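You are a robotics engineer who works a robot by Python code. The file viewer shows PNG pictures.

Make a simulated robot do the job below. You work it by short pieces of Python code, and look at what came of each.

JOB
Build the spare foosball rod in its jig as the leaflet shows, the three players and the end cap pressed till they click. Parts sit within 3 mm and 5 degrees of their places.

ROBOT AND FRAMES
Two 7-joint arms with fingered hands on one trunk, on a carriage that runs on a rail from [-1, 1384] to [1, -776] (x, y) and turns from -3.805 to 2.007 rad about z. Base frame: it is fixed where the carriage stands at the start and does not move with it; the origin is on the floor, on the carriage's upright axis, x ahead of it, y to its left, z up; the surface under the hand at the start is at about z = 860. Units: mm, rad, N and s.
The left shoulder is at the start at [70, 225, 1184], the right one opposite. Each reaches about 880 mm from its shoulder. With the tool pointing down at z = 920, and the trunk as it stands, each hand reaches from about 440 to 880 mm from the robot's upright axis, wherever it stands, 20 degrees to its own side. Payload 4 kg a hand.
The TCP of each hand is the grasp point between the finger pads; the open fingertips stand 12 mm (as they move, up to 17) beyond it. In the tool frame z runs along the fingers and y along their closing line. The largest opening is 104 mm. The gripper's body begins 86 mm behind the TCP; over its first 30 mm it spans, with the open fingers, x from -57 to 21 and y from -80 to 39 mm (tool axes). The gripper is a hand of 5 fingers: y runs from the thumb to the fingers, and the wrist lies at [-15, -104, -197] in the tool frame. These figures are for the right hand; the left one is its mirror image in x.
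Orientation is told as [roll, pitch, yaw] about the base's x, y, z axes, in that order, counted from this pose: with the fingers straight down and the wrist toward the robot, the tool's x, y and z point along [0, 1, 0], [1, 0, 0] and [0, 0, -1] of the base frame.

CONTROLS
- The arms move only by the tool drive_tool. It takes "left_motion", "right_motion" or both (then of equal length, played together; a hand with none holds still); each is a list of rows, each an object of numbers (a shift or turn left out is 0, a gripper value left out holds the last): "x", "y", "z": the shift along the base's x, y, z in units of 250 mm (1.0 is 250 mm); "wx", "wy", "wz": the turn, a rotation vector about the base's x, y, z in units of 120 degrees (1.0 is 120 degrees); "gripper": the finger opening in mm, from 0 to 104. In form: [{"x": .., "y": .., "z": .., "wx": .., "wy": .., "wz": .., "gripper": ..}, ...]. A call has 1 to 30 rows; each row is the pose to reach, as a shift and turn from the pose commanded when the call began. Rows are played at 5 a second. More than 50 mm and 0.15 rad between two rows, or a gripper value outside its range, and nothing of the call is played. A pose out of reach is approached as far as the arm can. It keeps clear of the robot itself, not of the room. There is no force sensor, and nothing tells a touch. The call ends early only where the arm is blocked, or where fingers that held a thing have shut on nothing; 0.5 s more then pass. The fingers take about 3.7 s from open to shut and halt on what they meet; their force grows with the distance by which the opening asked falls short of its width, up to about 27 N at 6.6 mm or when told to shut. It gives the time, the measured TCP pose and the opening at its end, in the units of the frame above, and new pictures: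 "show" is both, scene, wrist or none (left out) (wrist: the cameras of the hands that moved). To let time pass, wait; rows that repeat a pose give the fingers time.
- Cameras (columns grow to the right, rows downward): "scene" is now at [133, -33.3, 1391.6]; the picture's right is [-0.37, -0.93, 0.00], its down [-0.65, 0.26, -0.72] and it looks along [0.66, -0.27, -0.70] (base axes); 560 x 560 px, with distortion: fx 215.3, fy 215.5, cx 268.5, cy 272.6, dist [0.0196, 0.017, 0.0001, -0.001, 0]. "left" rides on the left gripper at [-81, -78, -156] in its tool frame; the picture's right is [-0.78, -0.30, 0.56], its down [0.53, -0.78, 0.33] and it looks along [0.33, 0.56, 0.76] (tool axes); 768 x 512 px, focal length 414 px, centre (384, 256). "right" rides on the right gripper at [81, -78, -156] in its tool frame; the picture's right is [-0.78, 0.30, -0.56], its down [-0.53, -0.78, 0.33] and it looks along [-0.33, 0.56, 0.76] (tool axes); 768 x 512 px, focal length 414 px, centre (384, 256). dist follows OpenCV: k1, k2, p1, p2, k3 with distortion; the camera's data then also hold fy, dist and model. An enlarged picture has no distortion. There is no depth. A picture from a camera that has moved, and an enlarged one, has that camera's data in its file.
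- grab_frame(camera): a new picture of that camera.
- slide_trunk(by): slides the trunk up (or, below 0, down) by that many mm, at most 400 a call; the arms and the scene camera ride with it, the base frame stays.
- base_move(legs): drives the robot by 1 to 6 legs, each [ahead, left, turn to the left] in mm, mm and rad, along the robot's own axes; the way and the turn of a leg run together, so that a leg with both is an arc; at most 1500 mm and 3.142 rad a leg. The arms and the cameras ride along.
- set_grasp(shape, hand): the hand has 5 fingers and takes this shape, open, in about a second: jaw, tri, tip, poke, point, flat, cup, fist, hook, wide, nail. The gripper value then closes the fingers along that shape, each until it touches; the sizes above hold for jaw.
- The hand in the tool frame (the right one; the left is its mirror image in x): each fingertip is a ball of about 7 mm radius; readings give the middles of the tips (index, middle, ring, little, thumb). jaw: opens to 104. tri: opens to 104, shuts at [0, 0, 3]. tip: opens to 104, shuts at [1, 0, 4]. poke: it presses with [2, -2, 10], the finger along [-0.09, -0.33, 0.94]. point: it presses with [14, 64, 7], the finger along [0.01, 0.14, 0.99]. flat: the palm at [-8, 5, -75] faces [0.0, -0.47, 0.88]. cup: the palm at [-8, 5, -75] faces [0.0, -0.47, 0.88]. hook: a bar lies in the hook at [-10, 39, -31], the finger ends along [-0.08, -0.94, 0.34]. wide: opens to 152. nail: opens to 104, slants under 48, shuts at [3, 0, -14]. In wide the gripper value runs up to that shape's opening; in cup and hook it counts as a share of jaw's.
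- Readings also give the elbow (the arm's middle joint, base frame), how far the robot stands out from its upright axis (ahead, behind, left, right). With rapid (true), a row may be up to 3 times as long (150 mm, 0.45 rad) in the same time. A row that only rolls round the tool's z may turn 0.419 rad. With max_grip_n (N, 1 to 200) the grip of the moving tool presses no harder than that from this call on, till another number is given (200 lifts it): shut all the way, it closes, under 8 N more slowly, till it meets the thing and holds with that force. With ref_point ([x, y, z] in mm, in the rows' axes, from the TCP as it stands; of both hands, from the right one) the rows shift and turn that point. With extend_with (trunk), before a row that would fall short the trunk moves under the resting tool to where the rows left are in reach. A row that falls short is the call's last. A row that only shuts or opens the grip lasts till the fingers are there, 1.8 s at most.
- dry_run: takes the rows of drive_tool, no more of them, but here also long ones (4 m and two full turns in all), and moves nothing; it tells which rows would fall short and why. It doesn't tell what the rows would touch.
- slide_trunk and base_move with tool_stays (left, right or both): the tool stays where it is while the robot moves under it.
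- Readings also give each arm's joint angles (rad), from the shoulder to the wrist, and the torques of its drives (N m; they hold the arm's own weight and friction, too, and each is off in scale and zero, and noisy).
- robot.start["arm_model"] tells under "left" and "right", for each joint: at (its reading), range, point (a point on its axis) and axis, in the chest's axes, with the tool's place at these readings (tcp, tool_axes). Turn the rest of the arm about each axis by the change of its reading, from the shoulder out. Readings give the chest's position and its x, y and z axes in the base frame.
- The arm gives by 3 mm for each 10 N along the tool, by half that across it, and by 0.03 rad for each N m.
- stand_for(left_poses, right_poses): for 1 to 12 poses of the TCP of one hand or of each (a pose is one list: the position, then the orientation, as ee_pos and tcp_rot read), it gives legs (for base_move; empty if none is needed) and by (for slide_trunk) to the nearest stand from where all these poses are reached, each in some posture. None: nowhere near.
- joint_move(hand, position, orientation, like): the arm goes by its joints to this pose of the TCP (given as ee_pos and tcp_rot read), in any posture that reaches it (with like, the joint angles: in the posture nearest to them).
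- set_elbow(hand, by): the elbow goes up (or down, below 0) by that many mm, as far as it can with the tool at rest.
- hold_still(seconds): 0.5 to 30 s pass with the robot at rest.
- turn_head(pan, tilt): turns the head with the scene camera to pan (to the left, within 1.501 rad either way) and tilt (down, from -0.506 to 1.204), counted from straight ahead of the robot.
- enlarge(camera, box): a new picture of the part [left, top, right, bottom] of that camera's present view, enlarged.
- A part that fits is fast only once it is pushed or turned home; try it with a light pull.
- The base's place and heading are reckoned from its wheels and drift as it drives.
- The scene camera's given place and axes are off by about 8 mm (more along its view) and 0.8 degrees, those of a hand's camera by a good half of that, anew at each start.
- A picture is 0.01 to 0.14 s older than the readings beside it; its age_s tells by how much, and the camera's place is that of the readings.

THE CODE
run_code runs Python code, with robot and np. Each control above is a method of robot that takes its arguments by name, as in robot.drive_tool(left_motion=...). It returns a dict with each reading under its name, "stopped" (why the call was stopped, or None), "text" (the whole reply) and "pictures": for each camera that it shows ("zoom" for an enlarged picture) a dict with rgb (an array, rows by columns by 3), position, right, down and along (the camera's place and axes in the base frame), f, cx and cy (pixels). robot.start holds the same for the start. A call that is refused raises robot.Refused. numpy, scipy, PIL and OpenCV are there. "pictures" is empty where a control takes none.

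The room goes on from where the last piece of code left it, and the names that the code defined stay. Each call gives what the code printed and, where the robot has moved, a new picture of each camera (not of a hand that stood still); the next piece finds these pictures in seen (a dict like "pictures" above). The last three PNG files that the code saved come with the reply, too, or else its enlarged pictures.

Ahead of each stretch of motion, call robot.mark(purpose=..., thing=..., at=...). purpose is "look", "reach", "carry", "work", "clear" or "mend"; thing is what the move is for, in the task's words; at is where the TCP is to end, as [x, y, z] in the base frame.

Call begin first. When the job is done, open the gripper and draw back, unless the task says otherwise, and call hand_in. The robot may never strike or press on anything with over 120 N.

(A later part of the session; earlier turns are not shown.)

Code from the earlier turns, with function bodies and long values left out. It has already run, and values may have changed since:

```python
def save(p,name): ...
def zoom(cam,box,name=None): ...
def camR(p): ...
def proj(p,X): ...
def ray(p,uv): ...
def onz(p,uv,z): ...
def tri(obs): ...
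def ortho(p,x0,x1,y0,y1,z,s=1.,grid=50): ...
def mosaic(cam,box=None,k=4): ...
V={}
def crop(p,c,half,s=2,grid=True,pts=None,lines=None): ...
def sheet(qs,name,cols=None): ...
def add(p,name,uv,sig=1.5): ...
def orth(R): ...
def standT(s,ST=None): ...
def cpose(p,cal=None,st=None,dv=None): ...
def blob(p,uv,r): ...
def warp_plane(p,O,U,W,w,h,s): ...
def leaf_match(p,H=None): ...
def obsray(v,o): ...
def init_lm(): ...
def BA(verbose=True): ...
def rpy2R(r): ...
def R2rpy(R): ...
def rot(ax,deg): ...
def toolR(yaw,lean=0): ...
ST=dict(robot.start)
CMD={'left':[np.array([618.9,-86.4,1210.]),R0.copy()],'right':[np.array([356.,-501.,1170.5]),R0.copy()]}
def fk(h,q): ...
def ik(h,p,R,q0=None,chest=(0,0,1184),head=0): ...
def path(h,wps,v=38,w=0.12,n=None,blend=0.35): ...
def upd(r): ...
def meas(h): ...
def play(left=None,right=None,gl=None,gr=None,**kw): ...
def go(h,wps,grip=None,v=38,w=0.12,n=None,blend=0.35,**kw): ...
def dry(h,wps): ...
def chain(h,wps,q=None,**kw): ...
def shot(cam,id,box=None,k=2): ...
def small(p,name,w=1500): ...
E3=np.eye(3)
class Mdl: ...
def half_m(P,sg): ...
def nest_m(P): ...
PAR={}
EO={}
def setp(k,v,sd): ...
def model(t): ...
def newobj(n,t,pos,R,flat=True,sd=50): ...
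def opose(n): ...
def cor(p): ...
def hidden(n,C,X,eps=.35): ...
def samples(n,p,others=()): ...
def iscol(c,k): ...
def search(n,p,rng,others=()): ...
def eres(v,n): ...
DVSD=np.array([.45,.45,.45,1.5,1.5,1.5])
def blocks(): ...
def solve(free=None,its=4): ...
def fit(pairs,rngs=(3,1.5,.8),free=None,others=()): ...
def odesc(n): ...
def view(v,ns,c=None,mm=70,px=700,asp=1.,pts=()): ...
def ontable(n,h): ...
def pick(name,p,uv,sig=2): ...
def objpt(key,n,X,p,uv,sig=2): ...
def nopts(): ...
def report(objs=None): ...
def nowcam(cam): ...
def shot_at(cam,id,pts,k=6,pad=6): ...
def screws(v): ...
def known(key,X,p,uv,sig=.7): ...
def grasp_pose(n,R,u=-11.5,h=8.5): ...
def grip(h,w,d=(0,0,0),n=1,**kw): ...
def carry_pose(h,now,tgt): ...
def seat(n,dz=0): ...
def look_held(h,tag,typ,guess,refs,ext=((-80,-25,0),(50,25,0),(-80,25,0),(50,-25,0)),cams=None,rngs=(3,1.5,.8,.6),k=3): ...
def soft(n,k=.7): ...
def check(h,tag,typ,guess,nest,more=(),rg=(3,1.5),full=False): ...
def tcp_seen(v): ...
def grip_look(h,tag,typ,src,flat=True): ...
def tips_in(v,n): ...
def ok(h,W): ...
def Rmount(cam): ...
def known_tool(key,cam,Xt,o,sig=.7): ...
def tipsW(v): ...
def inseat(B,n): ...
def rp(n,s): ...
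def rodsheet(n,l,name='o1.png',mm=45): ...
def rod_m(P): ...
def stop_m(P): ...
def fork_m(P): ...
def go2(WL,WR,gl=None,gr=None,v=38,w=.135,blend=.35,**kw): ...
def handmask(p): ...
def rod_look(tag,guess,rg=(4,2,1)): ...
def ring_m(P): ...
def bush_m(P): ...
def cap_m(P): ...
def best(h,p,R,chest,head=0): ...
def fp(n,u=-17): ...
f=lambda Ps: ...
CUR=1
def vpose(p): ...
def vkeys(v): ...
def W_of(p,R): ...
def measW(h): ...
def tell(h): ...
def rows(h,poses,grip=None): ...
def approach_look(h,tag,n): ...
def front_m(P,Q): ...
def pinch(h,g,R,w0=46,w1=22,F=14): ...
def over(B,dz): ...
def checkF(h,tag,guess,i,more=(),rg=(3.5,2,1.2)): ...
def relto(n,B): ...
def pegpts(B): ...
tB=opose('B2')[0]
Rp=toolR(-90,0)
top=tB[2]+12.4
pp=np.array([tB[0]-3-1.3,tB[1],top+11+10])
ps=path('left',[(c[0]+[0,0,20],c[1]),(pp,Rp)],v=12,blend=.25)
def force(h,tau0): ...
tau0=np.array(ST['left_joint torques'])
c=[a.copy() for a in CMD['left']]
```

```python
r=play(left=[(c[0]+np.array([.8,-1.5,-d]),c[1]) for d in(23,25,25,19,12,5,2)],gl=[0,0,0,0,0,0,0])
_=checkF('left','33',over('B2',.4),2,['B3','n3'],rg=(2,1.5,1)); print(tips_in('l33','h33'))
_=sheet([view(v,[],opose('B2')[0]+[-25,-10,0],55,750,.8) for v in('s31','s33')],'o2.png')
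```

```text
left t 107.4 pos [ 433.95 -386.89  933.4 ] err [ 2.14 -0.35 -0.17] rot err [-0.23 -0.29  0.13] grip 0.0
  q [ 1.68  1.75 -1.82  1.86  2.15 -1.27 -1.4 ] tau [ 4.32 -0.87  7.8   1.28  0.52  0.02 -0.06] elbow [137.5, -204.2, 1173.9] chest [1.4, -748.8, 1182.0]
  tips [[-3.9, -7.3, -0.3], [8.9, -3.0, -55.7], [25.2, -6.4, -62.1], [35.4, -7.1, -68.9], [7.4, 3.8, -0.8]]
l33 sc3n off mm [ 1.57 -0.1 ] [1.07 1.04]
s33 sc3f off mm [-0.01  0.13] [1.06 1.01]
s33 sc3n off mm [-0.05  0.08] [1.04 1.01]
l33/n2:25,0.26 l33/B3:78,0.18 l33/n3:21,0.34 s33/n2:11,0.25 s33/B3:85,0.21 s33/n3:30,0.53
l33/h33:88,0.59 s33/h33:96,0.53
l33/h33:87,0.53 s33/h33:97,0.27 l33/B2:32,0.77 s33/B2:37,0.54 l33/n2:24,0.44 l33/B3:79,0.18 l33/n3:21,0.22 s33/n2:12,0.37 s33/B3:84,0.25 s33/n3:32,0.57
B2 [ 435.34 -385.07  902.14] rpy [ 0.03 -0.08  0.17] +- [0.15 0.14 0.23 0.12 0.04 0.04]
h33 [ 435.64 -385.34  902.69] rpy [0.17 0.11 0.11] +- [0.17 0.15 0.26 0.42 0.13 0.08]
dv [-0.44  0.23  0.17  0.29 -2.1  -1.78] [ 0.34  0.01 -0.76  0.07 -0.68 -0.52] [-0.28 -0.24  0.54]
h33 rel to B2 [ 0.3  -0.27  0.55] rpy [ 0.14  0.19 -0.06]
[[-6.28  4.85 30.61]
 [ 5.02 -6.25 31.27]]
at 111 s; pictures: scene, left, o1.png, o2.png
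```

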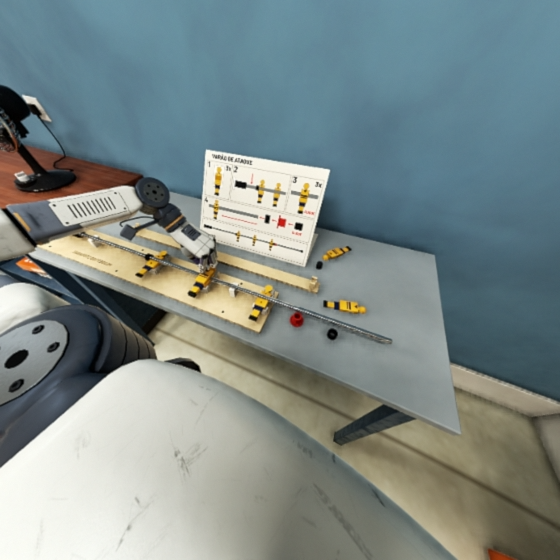

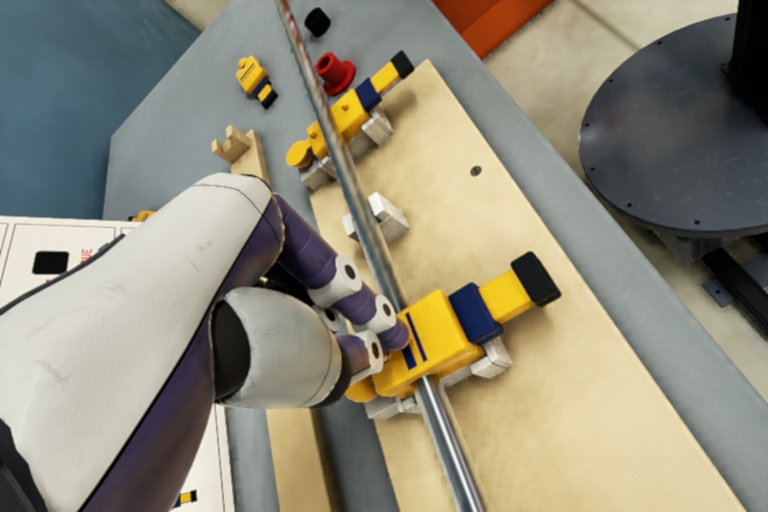

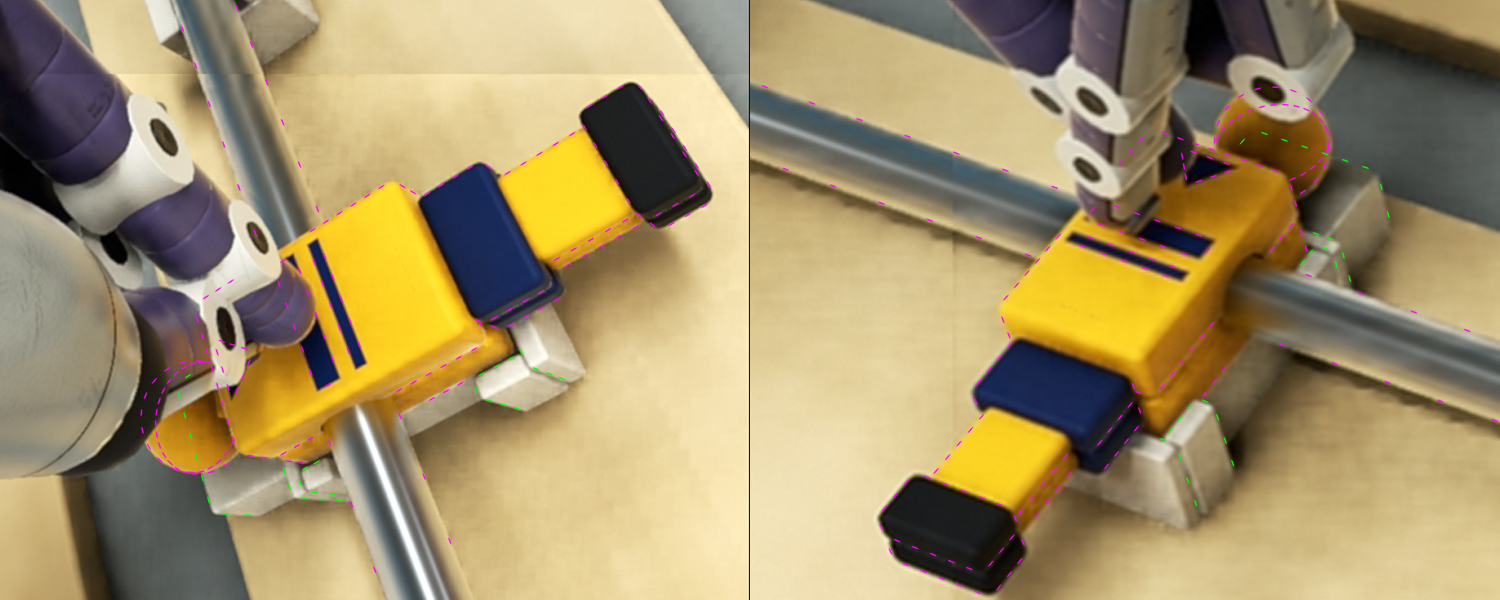

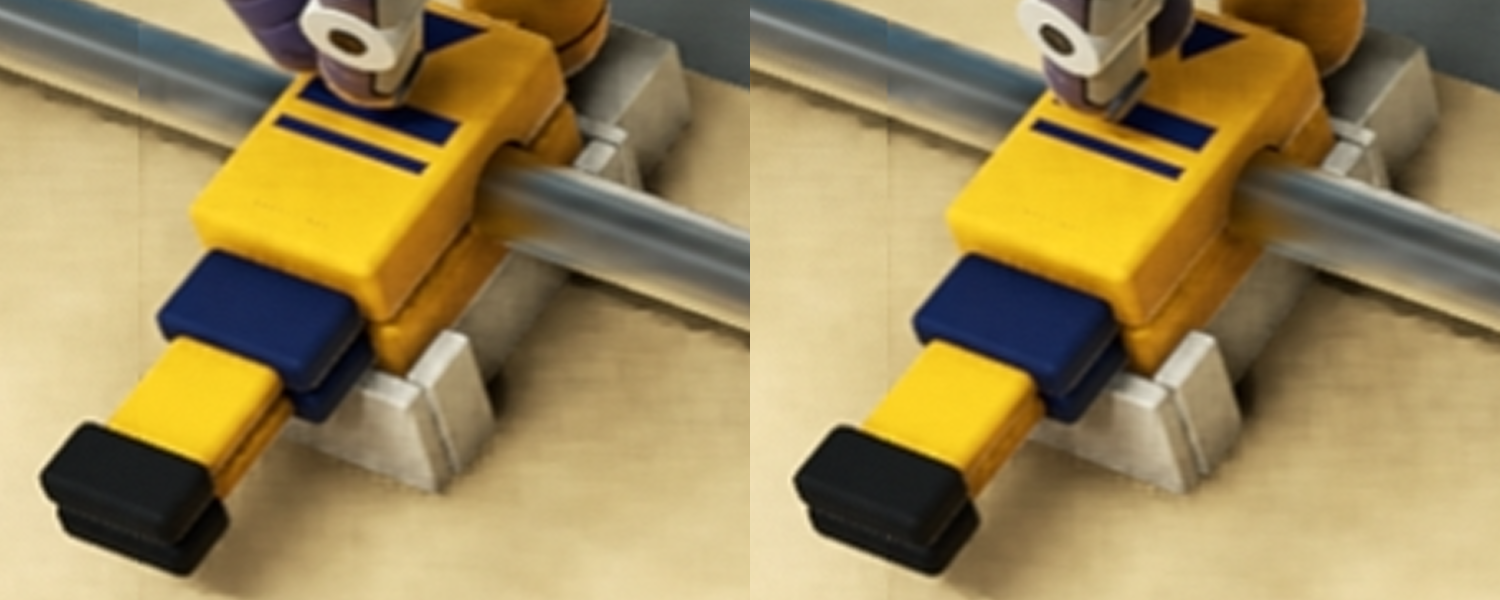

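```python
c=[a.copy() for a in CMD['left']]; e=tcp_seen('l33')[0]-c[0]; print(e)
tB=opose('B2')[0]; gp=tB+[-17,0,9.3+3.4]-e
grip('left',44)
ps=path('left',[(gp+[0,0,14],Rp),(gp,Rp)],v=12)
r=play(left=ps+[ps[-1]]+[(gp+[0,0,1.5],Rp),(gp+[0,0,3],Rp)],gl=[44]*len(ps)+[22]*3,max_grip_n=12)
_=checkF('left','34',over('B2',1.2),2,['B3','n3'],rg=(2.5,1.5,1)); print(tips_in('l34','h34'))
for v in('l34','s34'): EO.pop((v,'B2'),None)
_=sheet([view(v,[],opose('B2')[0]+[-25,-10,0],55,750,.8) for v in('s33','s34')],'o2.png')
```

```text
[ 1.52 -1.35 -0.49]
left t 113.7 pos [ 433.82 -386.81  933.1 ] err [ 2.02 -0.27 -0.47] rot err [-0.23 -0.29  0.13] grip 46.1
  q [ 1.68  1.75 -1.82  1.86  2.15 -1.27 -1.4 ] tau [ 4.21 -1.36  8.05  1.36  0.48  0.    0.  ] elbow [137.5, -204.2, 1173.9] chest [1.2, -748.8, 1182.1]
  tips [[-0.9, 29.9, 4.5], [8.7, -3.9, -46.9], [24.7, -7.3, -56.0], [37.7, -7.5, -62.1], [1.2, -30.0, 3.3]]
left t 117.2 pos [ 419.22 -383.62  917.4 ] err [ 2.4   0.1  -0.93] rot err [-0.23 -0.29  0.13] grip 30.4
  q [ 1.65  1.79 -1.84  1.89  2.15 -1.24 -1.44] tau [ 4.53 -0.38  8.95  1.35  0.61 -0.07  0.  ] elbow [130.4, -200.2, 1173.5] chest [1.5, -748.7, 1182.0]
  tips [[-1.3, 22.6, 3.9], [9.8, -3.3, -57.0], [24.6, -5.6, -63.2], [35.6, -7.2, -70.5], [0.4, -20.0, 1.8]]
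l34 sc3n off mm [-0.15 -0.29] [1.09 1.03]
s34 sc3f off mm [0.05 0.04] [1.06 1.02]
s34 sc3n off mm [0.02 0.04] [1.05 1.01]
l34/n2:14,0.44 l34/B3:80,0.25 l34/n3:19,0.35 s34/n2:8,0.14 s34/B3:83,0.20 s34/n3:29,0.53
l34/h34:69,0.31 s34/h34:74,0.48
l34/h34:69,0.29 s34/h34:76,0.37 l34/B2:20,0.56 s34/B2:26,1.52 l34/n2:12,0.56 l34/B3:80,0.26 l34/n3:19,0.23 s34/n2:7,0.91 s34/B3:83,0.25 s34/n3:29,0.56
B2 [ 435.35 -385.07  902.14] rpy [ 0.04 -0.07  0.17] +- [0.15 0.14 0.23 0.12 0.04 0.04]
h34 [ 435.21 -384.89  903.62] rpy [-1.3   2.83 -0.85] +- [0.17 0.17 0.27 0.5  0.14 0.11]
dv [ 0.3   0.28 -0.22  0.31 -0.28  1.16] [ 0.01  0.03 -0.29 -0.09 -0.27 -1.17] [-0.31 -0.17  0.48]
h34 rel to B2 [-0.14  0.18  1.48] rpy [-1.34  2.9  -1.02]
[[-17.94 -22.23   8.16]
 [-17.08  20.34  11.09]]
at 117 s; pictures: scene, left, o1.png, o2.png
```

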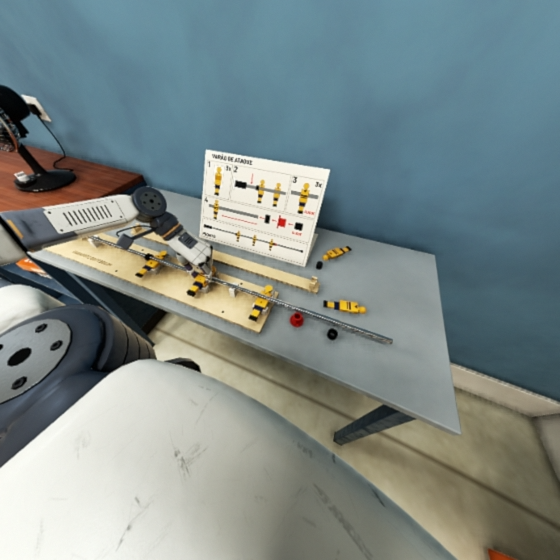

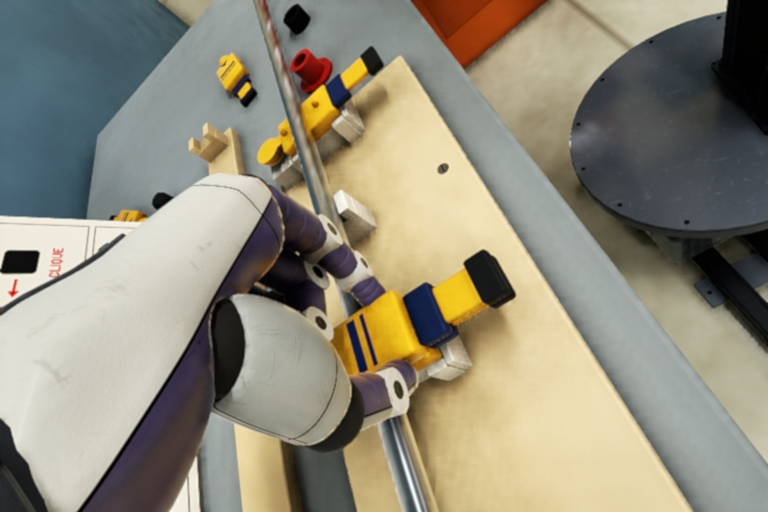

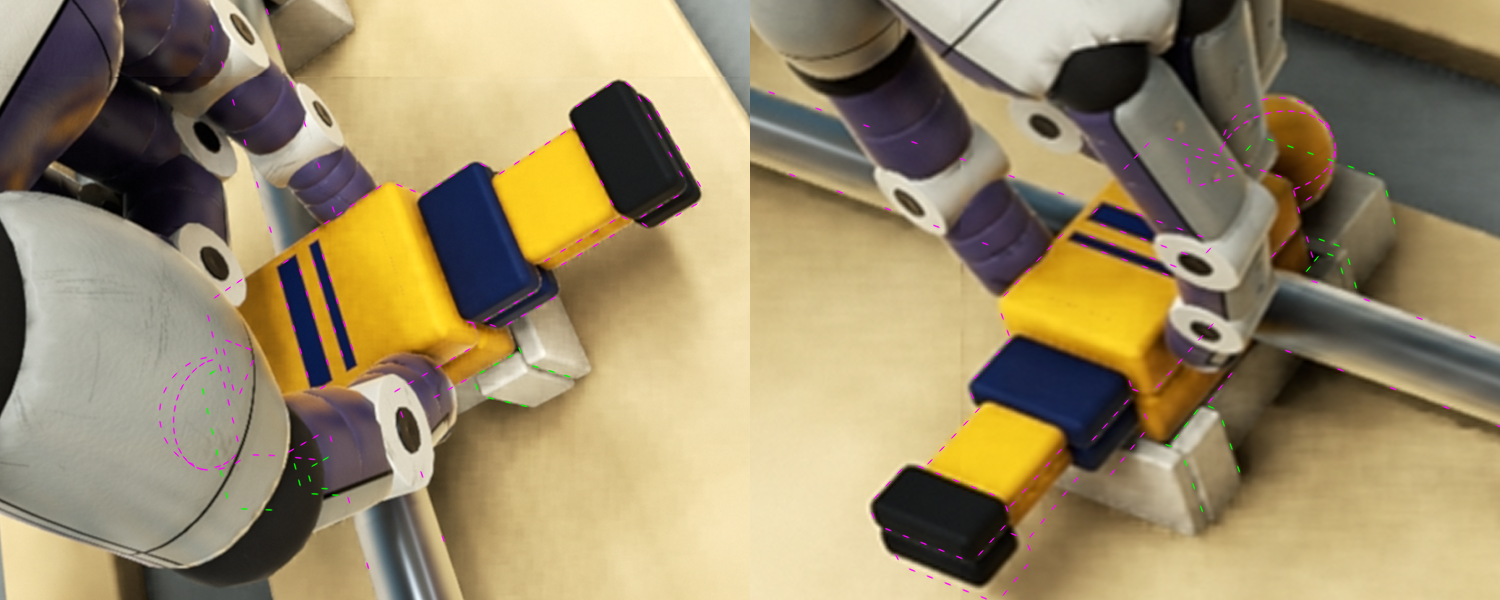

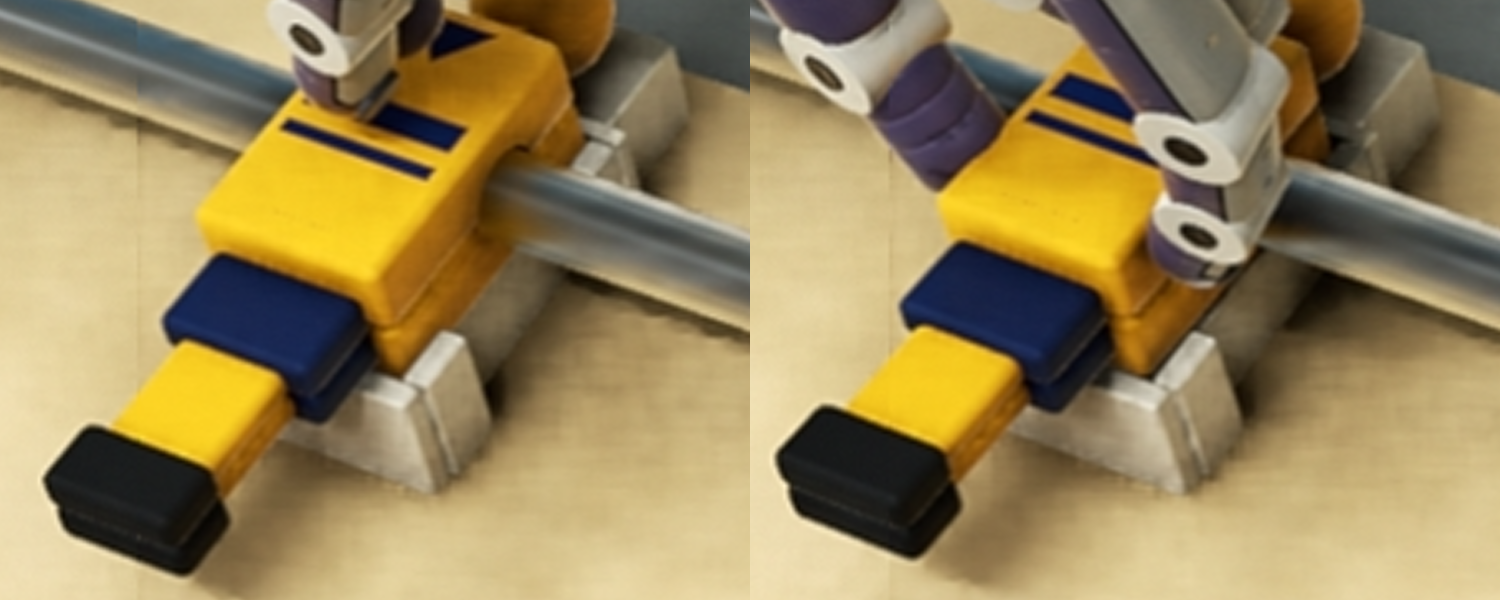

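```python
for v in('l32','s32','l33','s33'): EO.pop((v,'B2'),None)
solve()
play(left=[(gp+[0,0,1.2],Rp),(gp+[0,0,-.5],Rp),(gp+[0,0,-.5],Rp)],gl=[22,22,46])
Rf3=toolR(50.3,0); gf3=grasp_pose('f3',Rf3,-22,8.8); c=CMD['left']
W=[(c[0]+[0,0,55],c[1]),((520,-700,1000),toolR(0,0)),(gf3+[-20,-25,85],Rf3),(gf3+[0,0,35],Rf3)]
if ok('left',W):
    robot.mark(purpose='reach',thing='front half of the first player',at=gf3.tolist())
    go('left',W,w=.135); err=approach_look('left','35','f3')
```

```text
left t 118.9 pos [ 418.89 -383.05  915.2 ] err [2.08 0.67 0.37] rot err [-0.23 -0.29  0.01] grip 47.3
  q [ 1.65  1.78 -1.85  1.89  2.15 -1.23 -1.44] tau [ 3.49 -0.99  7.84  1.36  0.5  -0.01  0.  ] elbow [128.7, -204.3, 1170.4] chest [1.2, -748.8, 1182.1]
  tips [[0.2, 30.5, 4.1], [9.5, -3.7, -47.6], [24.7, -6.3, -56.8], [36.2, -8.4, -63.0], [0.6, -31.8, 2.8]]
every row is in reach
left t 124.2 pos [ 746.3  -730.25  907.6 ] err [ 0.37 -0.95  0.94] rot err [-0.12 -0.05 -0.09] grip 47.7
  q [ 1.49  0.17 -1.7   0.85  0.97 -1.55  1.81] tau [21.68  0.34  4.64  0.73 -0.5  -0.15  0.01] elbow [449.2, -568.6, 1156.0] chest [-0.2, -749.0, 1185.2]
  tips [[0.2, 30.5, 4.1], [8.4, -4.7, -47.0], [24.5, -7.1, -54.7], [35.7, -8.3, -62.1], [0.6, -31.8, 2.8]]
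l35/f3:40,0.52
l35/f3:38,0.47
f3 [ 729.   -715.26  859.44] rpy [ -0.    -0.   140.26] +- [0.27 0.27 0.24 0.   0.   0.08]
[-0.15 -0.18 -0.17  0.05 -0.36 -0.74] err [ 1.6  -1.   -0.22] stand [-0.25 -0.21  0.42]
at 124 s; pictures: scene, left, o1.png
```

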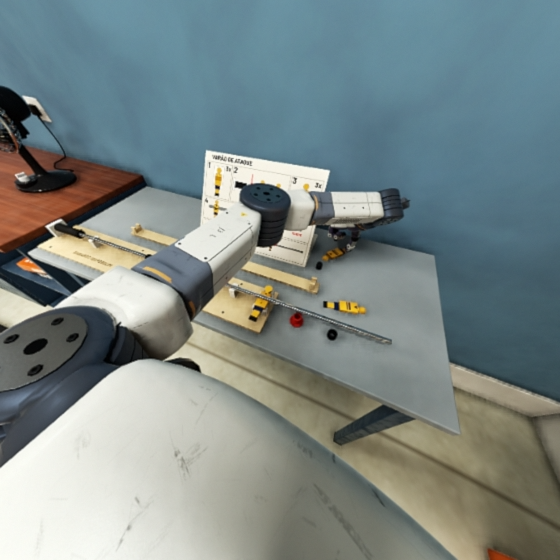

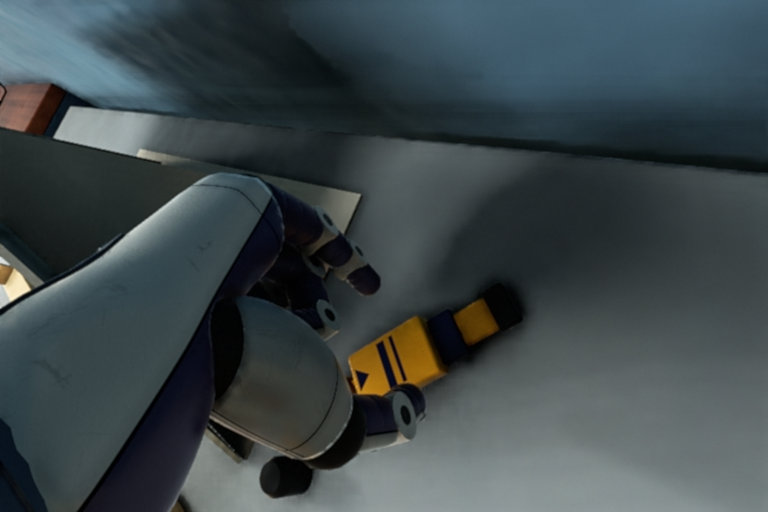

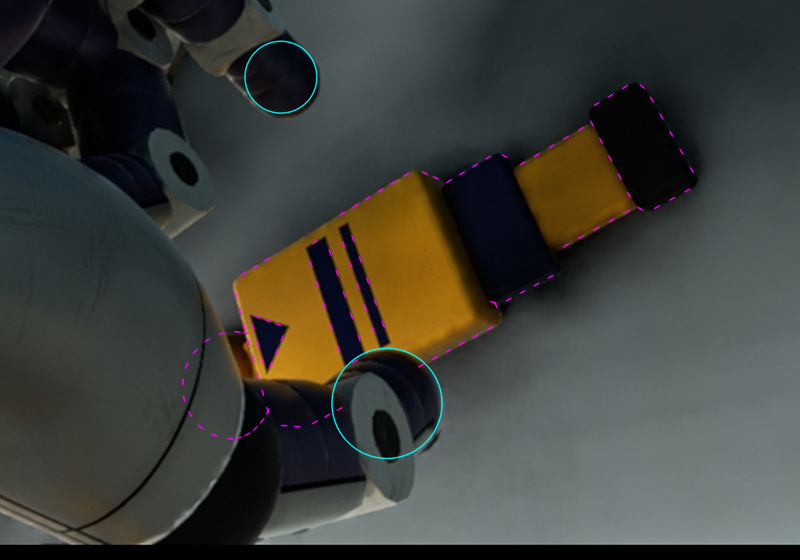

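```python
p=shot('left','l35c',[222,426,350,512],k=6); setp(('dv','l35c'),PAR['dv','l35'],DVSD*.3); save(np.clip(255*(p['rgb']/255.)**.55,0,255).astype(np.uint8),'o2.png')
pinch('left',grasp_pose('f3',Rf3,-22,8.9)-err,Rf3,F=12)
_=grip_look('left','36','front','f3'); print(tips_in('l36','g36'))
```

```text
left t 126.6 pos [ 745.14 -728.3   872.8 ] err [0.83 0.01 0.83] rot err [-0.15 -0.1  -0.08] grip 30.9
  q [ 1.43  0.16 -1.71  0.82  0.94 -1.5   1.83] tau [22.02  0.38  4.71  0.78 -0.47 -0.22 -0.01] elbow [448.6, -570.5, 1136.0] chest [-0.3, -748.9, 1185.2]
  tips [[0.0, 19.9, 3.2], [8.2, -2.9, -53.4], [24.1, -6.2, -59.7], [36.2, -6.9, -65.6], [-0.4, -20.9, 2.0]]
l36/g36:37,0.30
f3 [ 729.   -715.26  859.44] rpy [ -0.    -0.   140.26] +- [0.27 0.27 0.24 0.   0.   0.08]
g36 [ 729.46 -713.46  859.1 ] rpy [  5.66  -2.12 141.09] +- [0.2  0.33 0.28 0.83 0.74 0.38]
[[-22.7  -18.48  12.06]
 [-22.43  22.24   9.21]]
at 127 s; pictures: scene, left, o2.png, o1.png
```

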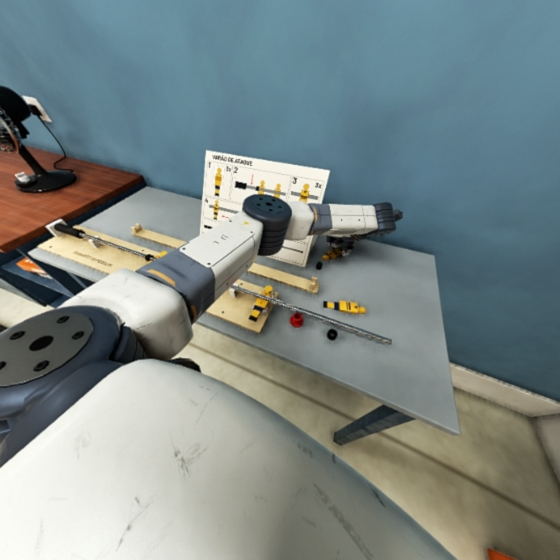

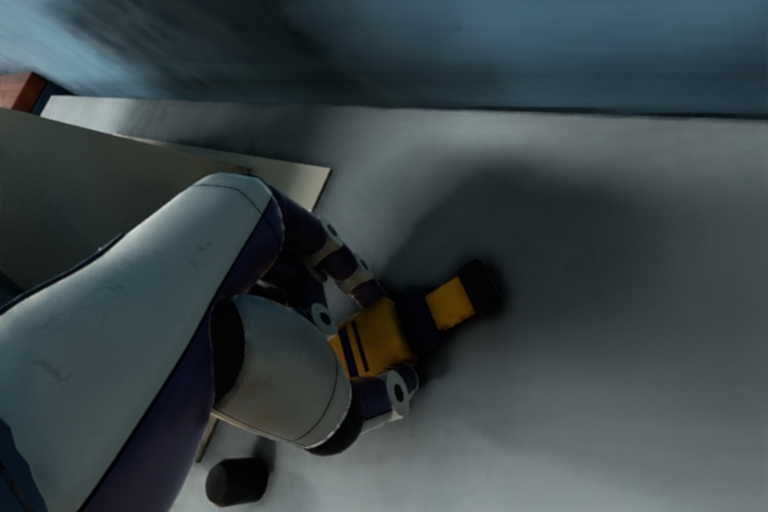

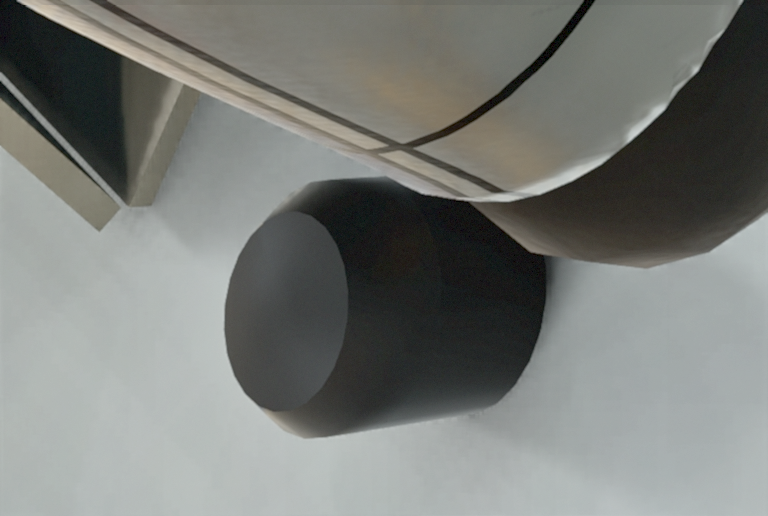

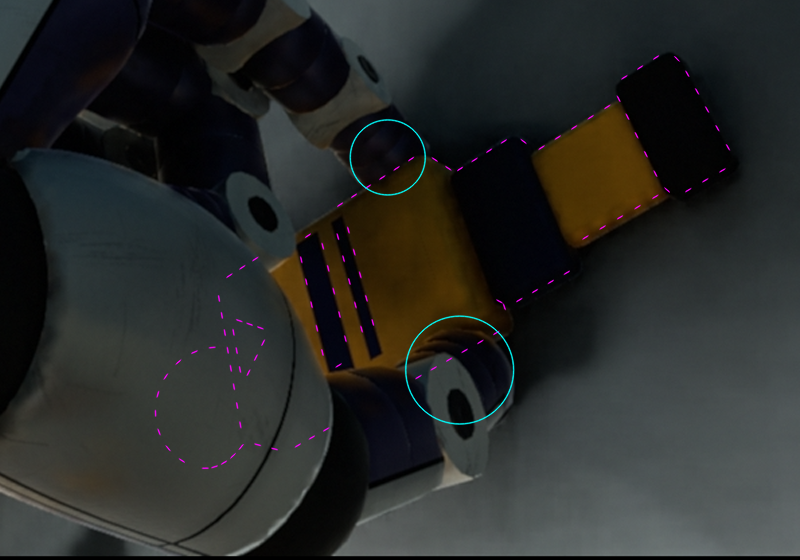

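```python
newobj('F2','front',*over('B2',.4),flat=False)
hov=over('B1',12); pt,Rt=carry_pose('left',opose('f3'),hov); c=CMD['left']
W=[(c[0]+[-10,-30,80],c[1]),((520,-720,990),toolR(0,0)),(pt+[0,0,40],Rt),(pt+[0,0,4],Rt)]
if ok('left',W):
    robot.mark(purpose='carry',thing='front half of the first player',at=(pt-[0,0,10]).tolist())
    go('left',W,w=.135,v=42)
    _=checkF('left','37',over('B1',16),1,['F2','n2','B3','n3']); print(tips_in('l37','h37')); relto('F2','B2')
```

```text
every row is in reach
left t 132.1 pos [ 417.22 -193.74  930.5 ] err [ 1.99  0.68 -0.1 ] rot err [ 0.06 -0.17  0.11] grip 30.8
  q [ 1.71  1.76 -1.84  1.26  2.2  -1.64 -1.9 ] tau [ 2.64 -1.83  7.59  1.22  0.46 -0.19  0.02] elbow [136.1, -199.9, 1174.0] chest [2.1, -749.0, 1183.3]
  tips [[0.0, 19.9, 3.2], [7.2, -2.2, -58.5], [24.9, -3.2, -65.6], [37.3, -5.5, -70.7], [-0.4, -20.9, 2.0]]
l37 sc3f off mm [ 1.13 -0.57] [1.12 0.97]
l37 sc3n off mm [ 1.   -0.34] [1.14 1.03]
s37 sc2n off mm [0.12 0.29] [1.11 1.01]
s37 sc3f off mm [0.04 0.17] [1.07 1.02]
s37 sc3n off mm [-0.01  0.21] [1.05 1.02]
l37/n1:10,0.88 l37/F2:111,0.74 l37/n2:19,0.81 l37/B3:43,0.36 l37/n3:23,0.66 s37/n1:12,0.92 s37/F2:106,0.71 s37/n2:16,0.44 s37/B3:84,0.24 s37/n3:30,0.69
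l37/h37:38,0.68 s37/h37:56,0.64
l37/h37:38,0.58 s37/h37:57,0.71 l37/B1:26,0.32 s37/B1:57,0.24 l37/n1:9,0.54 l37/F2:110,0.55 l37/n2:19,0.15 l37/B3:44,0.40 l37/n3:22,0.42 s37/n1:13,0.19 s37/F2:107,0.31 s37/n2:16,0.25 s37/B3:84,0.20 s37/n3:31,0.64
B1 [ 435.34 -194.87  902.05] rpy [ 0.1  -0.09 -0.54] +- [0.14 0.13 0.23 0.11 0.04 0.04]
h37 [ 436.06 -194.27  917.96] rpy [-0.39  1.61 -0.03] +- [0.19 0.18 0.27 0.49 0.15 0.13]
dv [-0.29  0.88 -0.52  0.43 -1.38 -0.27] [ 0.04  0.23 -0.11  0.33 -0.07  0.49] [-0.21 -0.    0.21]
h37 rel to B1 [ 0.74  0.63 15.91] rpy [-0.49  1.7   0.51]
[[-18.62 -20.85   8.11]
 [-18.77  19.95   9.56]]
F2 rel to B2 [0.27 0.2  0.5 ] rpy [-0.86  0.03 -0.84]
at 132 s; pictures: scene, left, o1.png
```

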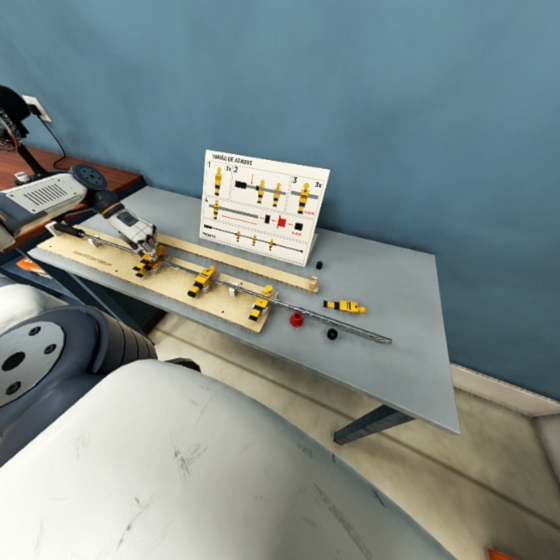

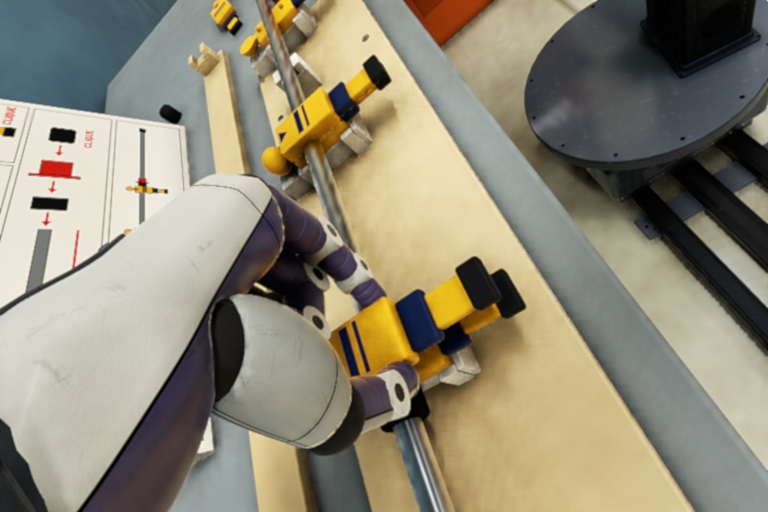

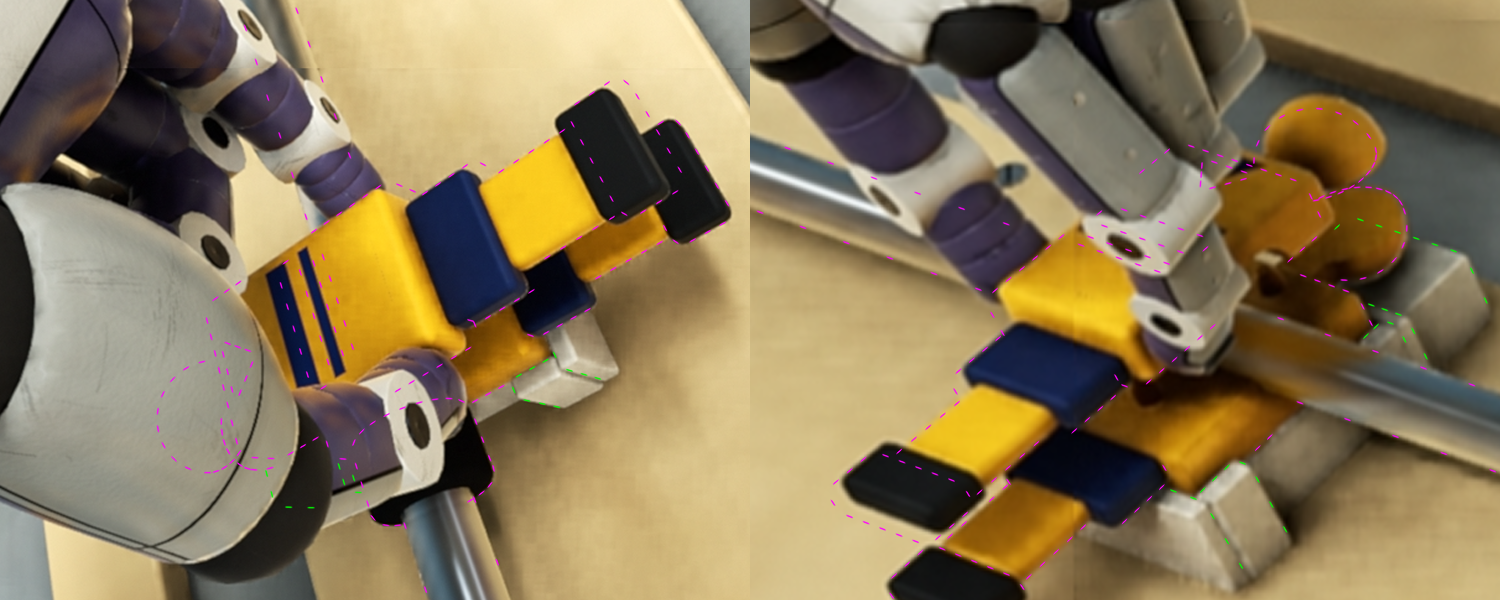

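```python
def score(prs,oth):
    s=0
    for v,n in prs:
        search(n,V[v],.9,oth)
        if (v,n) in EO: s+=np.exp(-.5*eres(v,n)**2/1.5).sum()
    return s
def multifit(prs,oth=(),d=3.,N=10,ang=1.5):
    n=prs[0][1]; x0=PAR['ob',n].copy(); rs=np.random.RandomState(0); res=[]
    starts=[np.zeros(3)]+[s*d*E3[i] for i in range(3) for s in(1,-1)]+[rs.uniform(-d,d,3) for _ in range(max(0,N-7))]
    for o in starts:
        PAR['ob',n]=x0+np.r_[o,0,0,0]
        for rg in(3,2,1.3,.9):
            for v,_n in prs: search(n,V[v],rg,oth)
            solve([('ob',n)],3)
        res.append((score(prs,oth),PAR['ob',n].copy()))
    print('scores',np.round([r[0] for r in res])); PAR['ob',n]=max(res,key=lambda r:r[0])[1]; score(prs,oth)
oth=['h37','B1','rod']; prs=[('l37','h37'),('s37','h37')]
multifit(prs,oth); fit(prs+[('l37','B1'),('s37','B1')],(.8,.6),others=oth); relto('h37','B1'); print(tips_in('l37','h37'))
_=sheet([view(v,['h37','B1','n1','rod'],px=750,asp=.8) for v in ('l37','s37')],'o1.png')
def checkF(h,tag,guess,i,more=(),useB=True):
    n='h'+tag; vh,vs=h[0]+tag,'s'+tag; B,N='B%d'%i,'n%d'%i; y=opose(N)[0][1]
    p=shot(h,vh,[192,0,576,504],k=2); shot_at('scene',vs,[(490,y+125,900),(345,y+125,870),(345,min(y-125,-600),900),(490,min(y-125,-600),920)]); screws(vh); screws(vs)
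    for v in(vh,vs): setp(('dv',v),np.zeros(6),DVSD)
    newobj(n,'front',*guess,flat=False); oth=[n,B,'rod']+[m for m in more if m[0]!='n']
    far=[(v,m) for v in(vh,vs) for m in (N,)+tuple(more)]
    fit(far,(2.5,1.2),[('dv',vh),('dv',vs)],others=oth); multifit([(vh,n),(vs,n)],oth,N=7)
    fit([(vh,n),(vs,n)]+([(vh,B),(vs,B)] if useB else [])+far,(.9,.6),others=oth)
    print('dv',PAR['dv',vh],PAR['dv',vs],PAR['st',CUR]); relto(n,B); print('tips',tips_in(vh,n).ravel())
    return sheet([view(v,[n,B,N,'rod'],px=750,asp=.8) for v in (vh,vs)],'o1.png')
```

```text
scores [131. 131.  57. 131. 131. 131.  60. 131. 131. 131.]
l37/h37:66,0.24 s37/h37:81,0.29 l37/B1:26,0.18 s37/B1:54,0.33
h37 rel to B1 [ 3.66  0.63 15.99] rpy [-0.05  1.44  0.51]
[[-21.49 -20.75   8.26]
 [-21.62  20.05   9.39]]
at 132 s; pictures: o1.png
```

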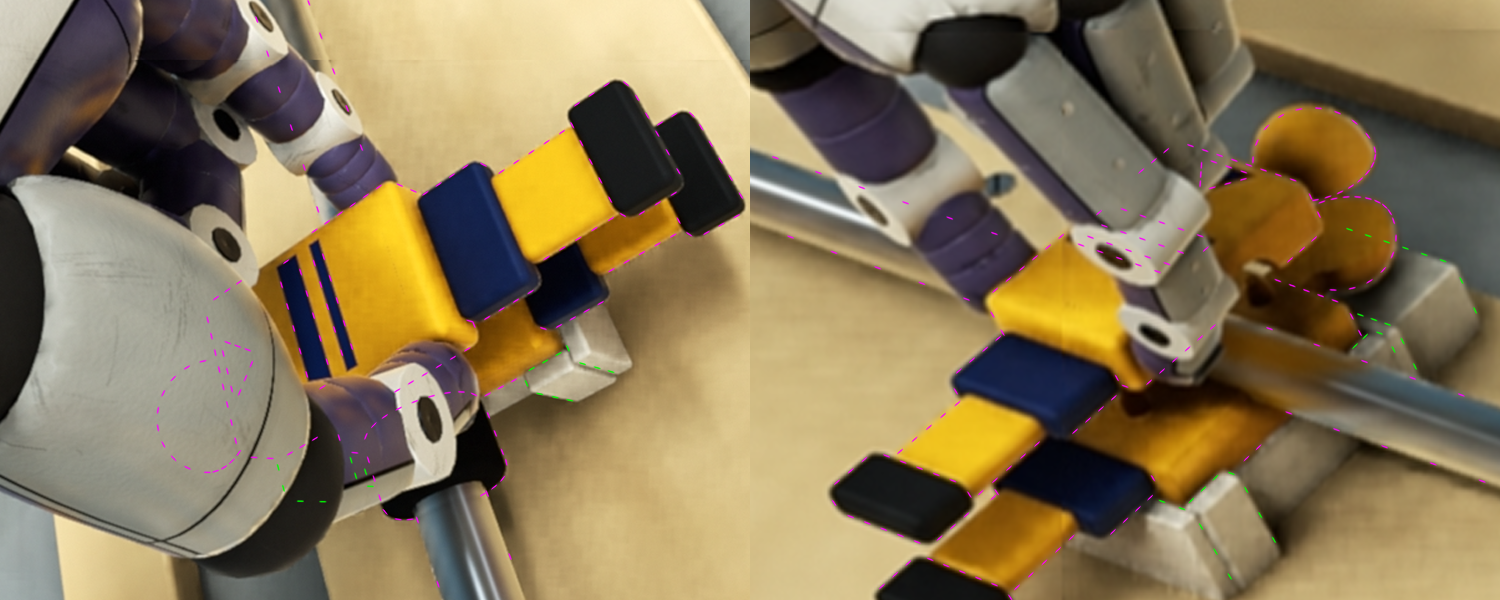

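```python
now=soft('h37',.9)
r=play(left=[carry_pose('left',now,over('B1',dz)) for dz in (14,11,8,6)])
_=checkF('left','38',over('B1',6.5),1,['F2','n2'])
```

```text
left t 133.3 pos [ 412.08 -193.82  921.4 ] err [0.78 0.94 1.36] rot err [0.05 0.2  0.16] grip 30.8
  q [ 1.7   1.78 -1.86  1.28  2.21 -1.61 -1.93] tau [ 2.2  -2.55  7.58  0.97  0.53 -0.19 -0.08] elbow [126.3, -204.6, 1170.3] chest [2.0, -749.0, 1183.3]
  tips [[0.0, 19.9, 3.2], [7.2, -2.2, -58.5], [24.9, -3.2, -65.6], [37.3, -5.5, -70.7], [-0.4, -20.9, 2.0]]
l38 sc3n off mm [-0.1  -0.41] [1.14 1.02]
s38 sc2n off mm [0.01 0.3 ] [1.11 1.01]
s38 sc3f off mm [-0.01  0.18] [1.05 1.02]
s38 sc3n off mm [-0.09  0.19] [1.04 1.02]
l38/n1:12,0.26 l38/F2:109,0.46 l38/n2:15,0.51 s38/n1:12,0.22 s38/F2:110,0.35 s38/n2:16,0.27
scores [127.  65. 127.  95. 127. 127. 127.]
l38/h38:68,0.28 s38/h38:77,0.25 l38/B1:20,0.23 s38/B1:41,0.14 l38/n1:11,0.61 l38/F2:109,0.44 l38/n2:15,0.46 s38/n1:12,0.24 s38/F2:110,0.33 s38/n2:16,0.25
dv [ 0.35  0.26  0.35 -0.1   0.13 -1.23] [-0.01  0.03  0.1   0.18 -0.06  0.04] [-0.2  -0.    0.25]
h38 rel to B1 [-0.7   0.14  6.77] rpy [0.54 0.22 0.06]
tips [-21.5  -20.68   8.57 -21.6   20.13   9.29]
at 133 s; pictures: scene, left, o1.png
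```

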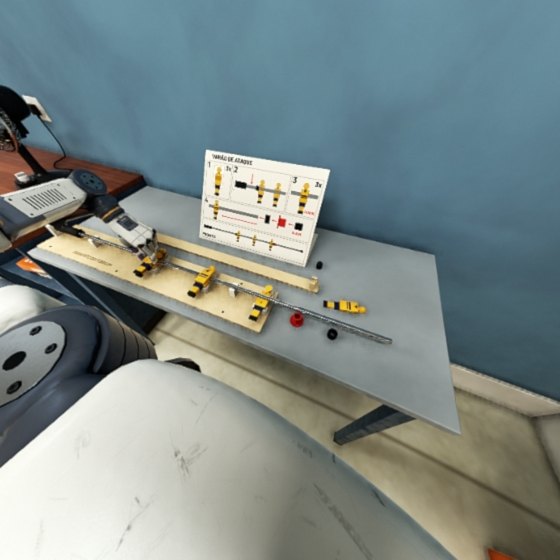

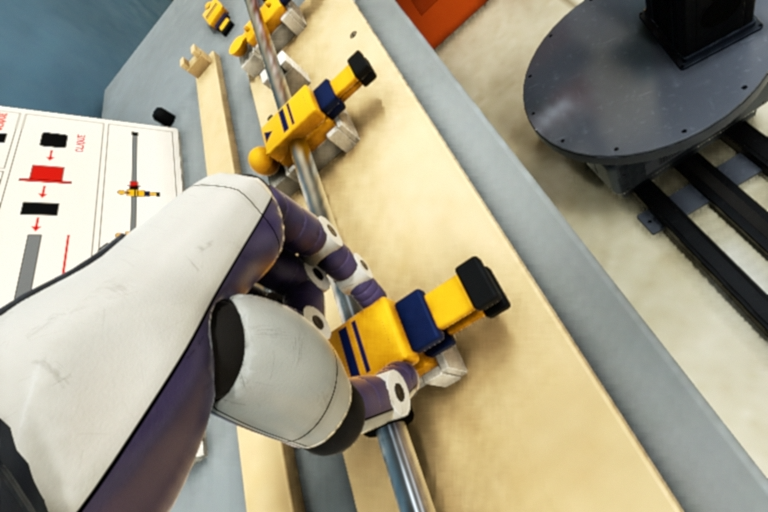

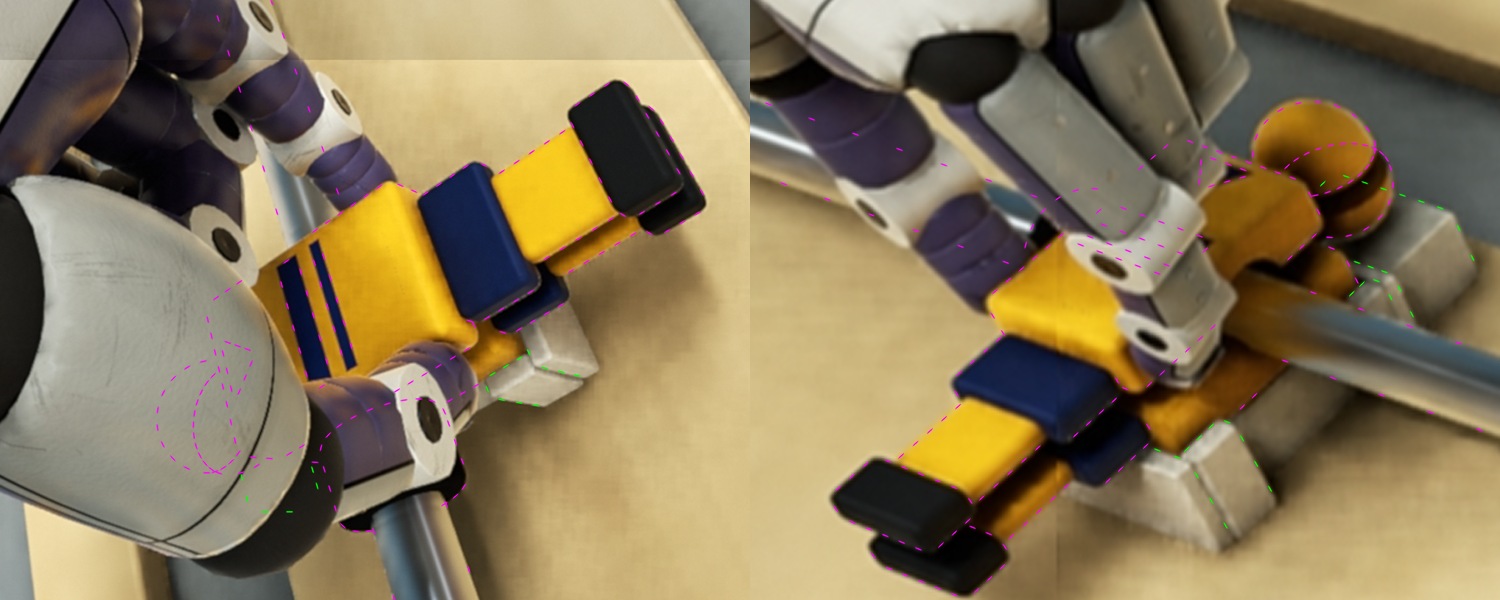

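```python
c=CMD['left']
r=play(left=[(c[0]+np.array(d),c[1]) for d in((.7,-.1,-1),(.8,-.15,-2.5),(.8,-.15,-4),(.8,-.15,-5.4))])
_=checkF('left','39',over('B1',2),1,['F2','n2'])
```

```text
left t 134.6 pos [ 414.56 -194.6   916.2 ] err [2.46 0.31 1.56] rot err [-0.07  0.03  0.16] grip 30.9
  q [ 1.7   1.77 -1.88  1.27  2.22 -1.59 -1.95] tau [ 1.94 -2.54  6.89  0.87  0.48 -0.12 -0.1 ] elbow [133.3, -199.2, 1171.4] chest [1.9, -749.1, 1183.3]
  tips [[0.0, 19.9, 3.2], [7.2, -2.2, -58.5], [24.9, -3.2, -65.6], [37.3, -5.5, -70.7], [-0.4, -20.9, 2.0]]
l39 sc3n off mm [0.92 1.76] [1.15 1.04]
s39 sc2n off mm [0.08 0.31] [1.12 1.01]
s39 sc3f off mm [0.02 0.23] [1.05 1.04]
s39 sc3n off mm [-0.04  0.21] [1.05 1.01]
l39/n1:11,0.46 l39/F2:108,0.45 l39/n2:16,0.51 s39/n1:12,0.15 s39/F2:110,0.36 s39/n2:16,0.19
scores [124.  67.  69. 124. 122. 124. 124.]
l39/h39:68,0.33 s39/h39:78,0.39 l39/B1:19,0.55 s39/B1:39,0.17 l39/n1:10,0.38 l39/F2:108,0.42 l39/n2:16,0.43 s39/n1:12,0.17 s39/F2:110,0.33 s39/n2:16,0.18
dv [-0.37 -0.41 -0.3   2.18 -0.77 -0.84] [ 0.    0.01  0.09  0.18 -0.12  0.04] [-0.22 -0.03  0.25]
h39 rel to B1 [0.3  0.35 1.8 ] rpy [ 0.12 -1.03  0.03]
tips [-21.32 -20.82   7.9  -21.43  19.99   8.9 ]
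at 135 s; pictures: scene, left, o1.png
```

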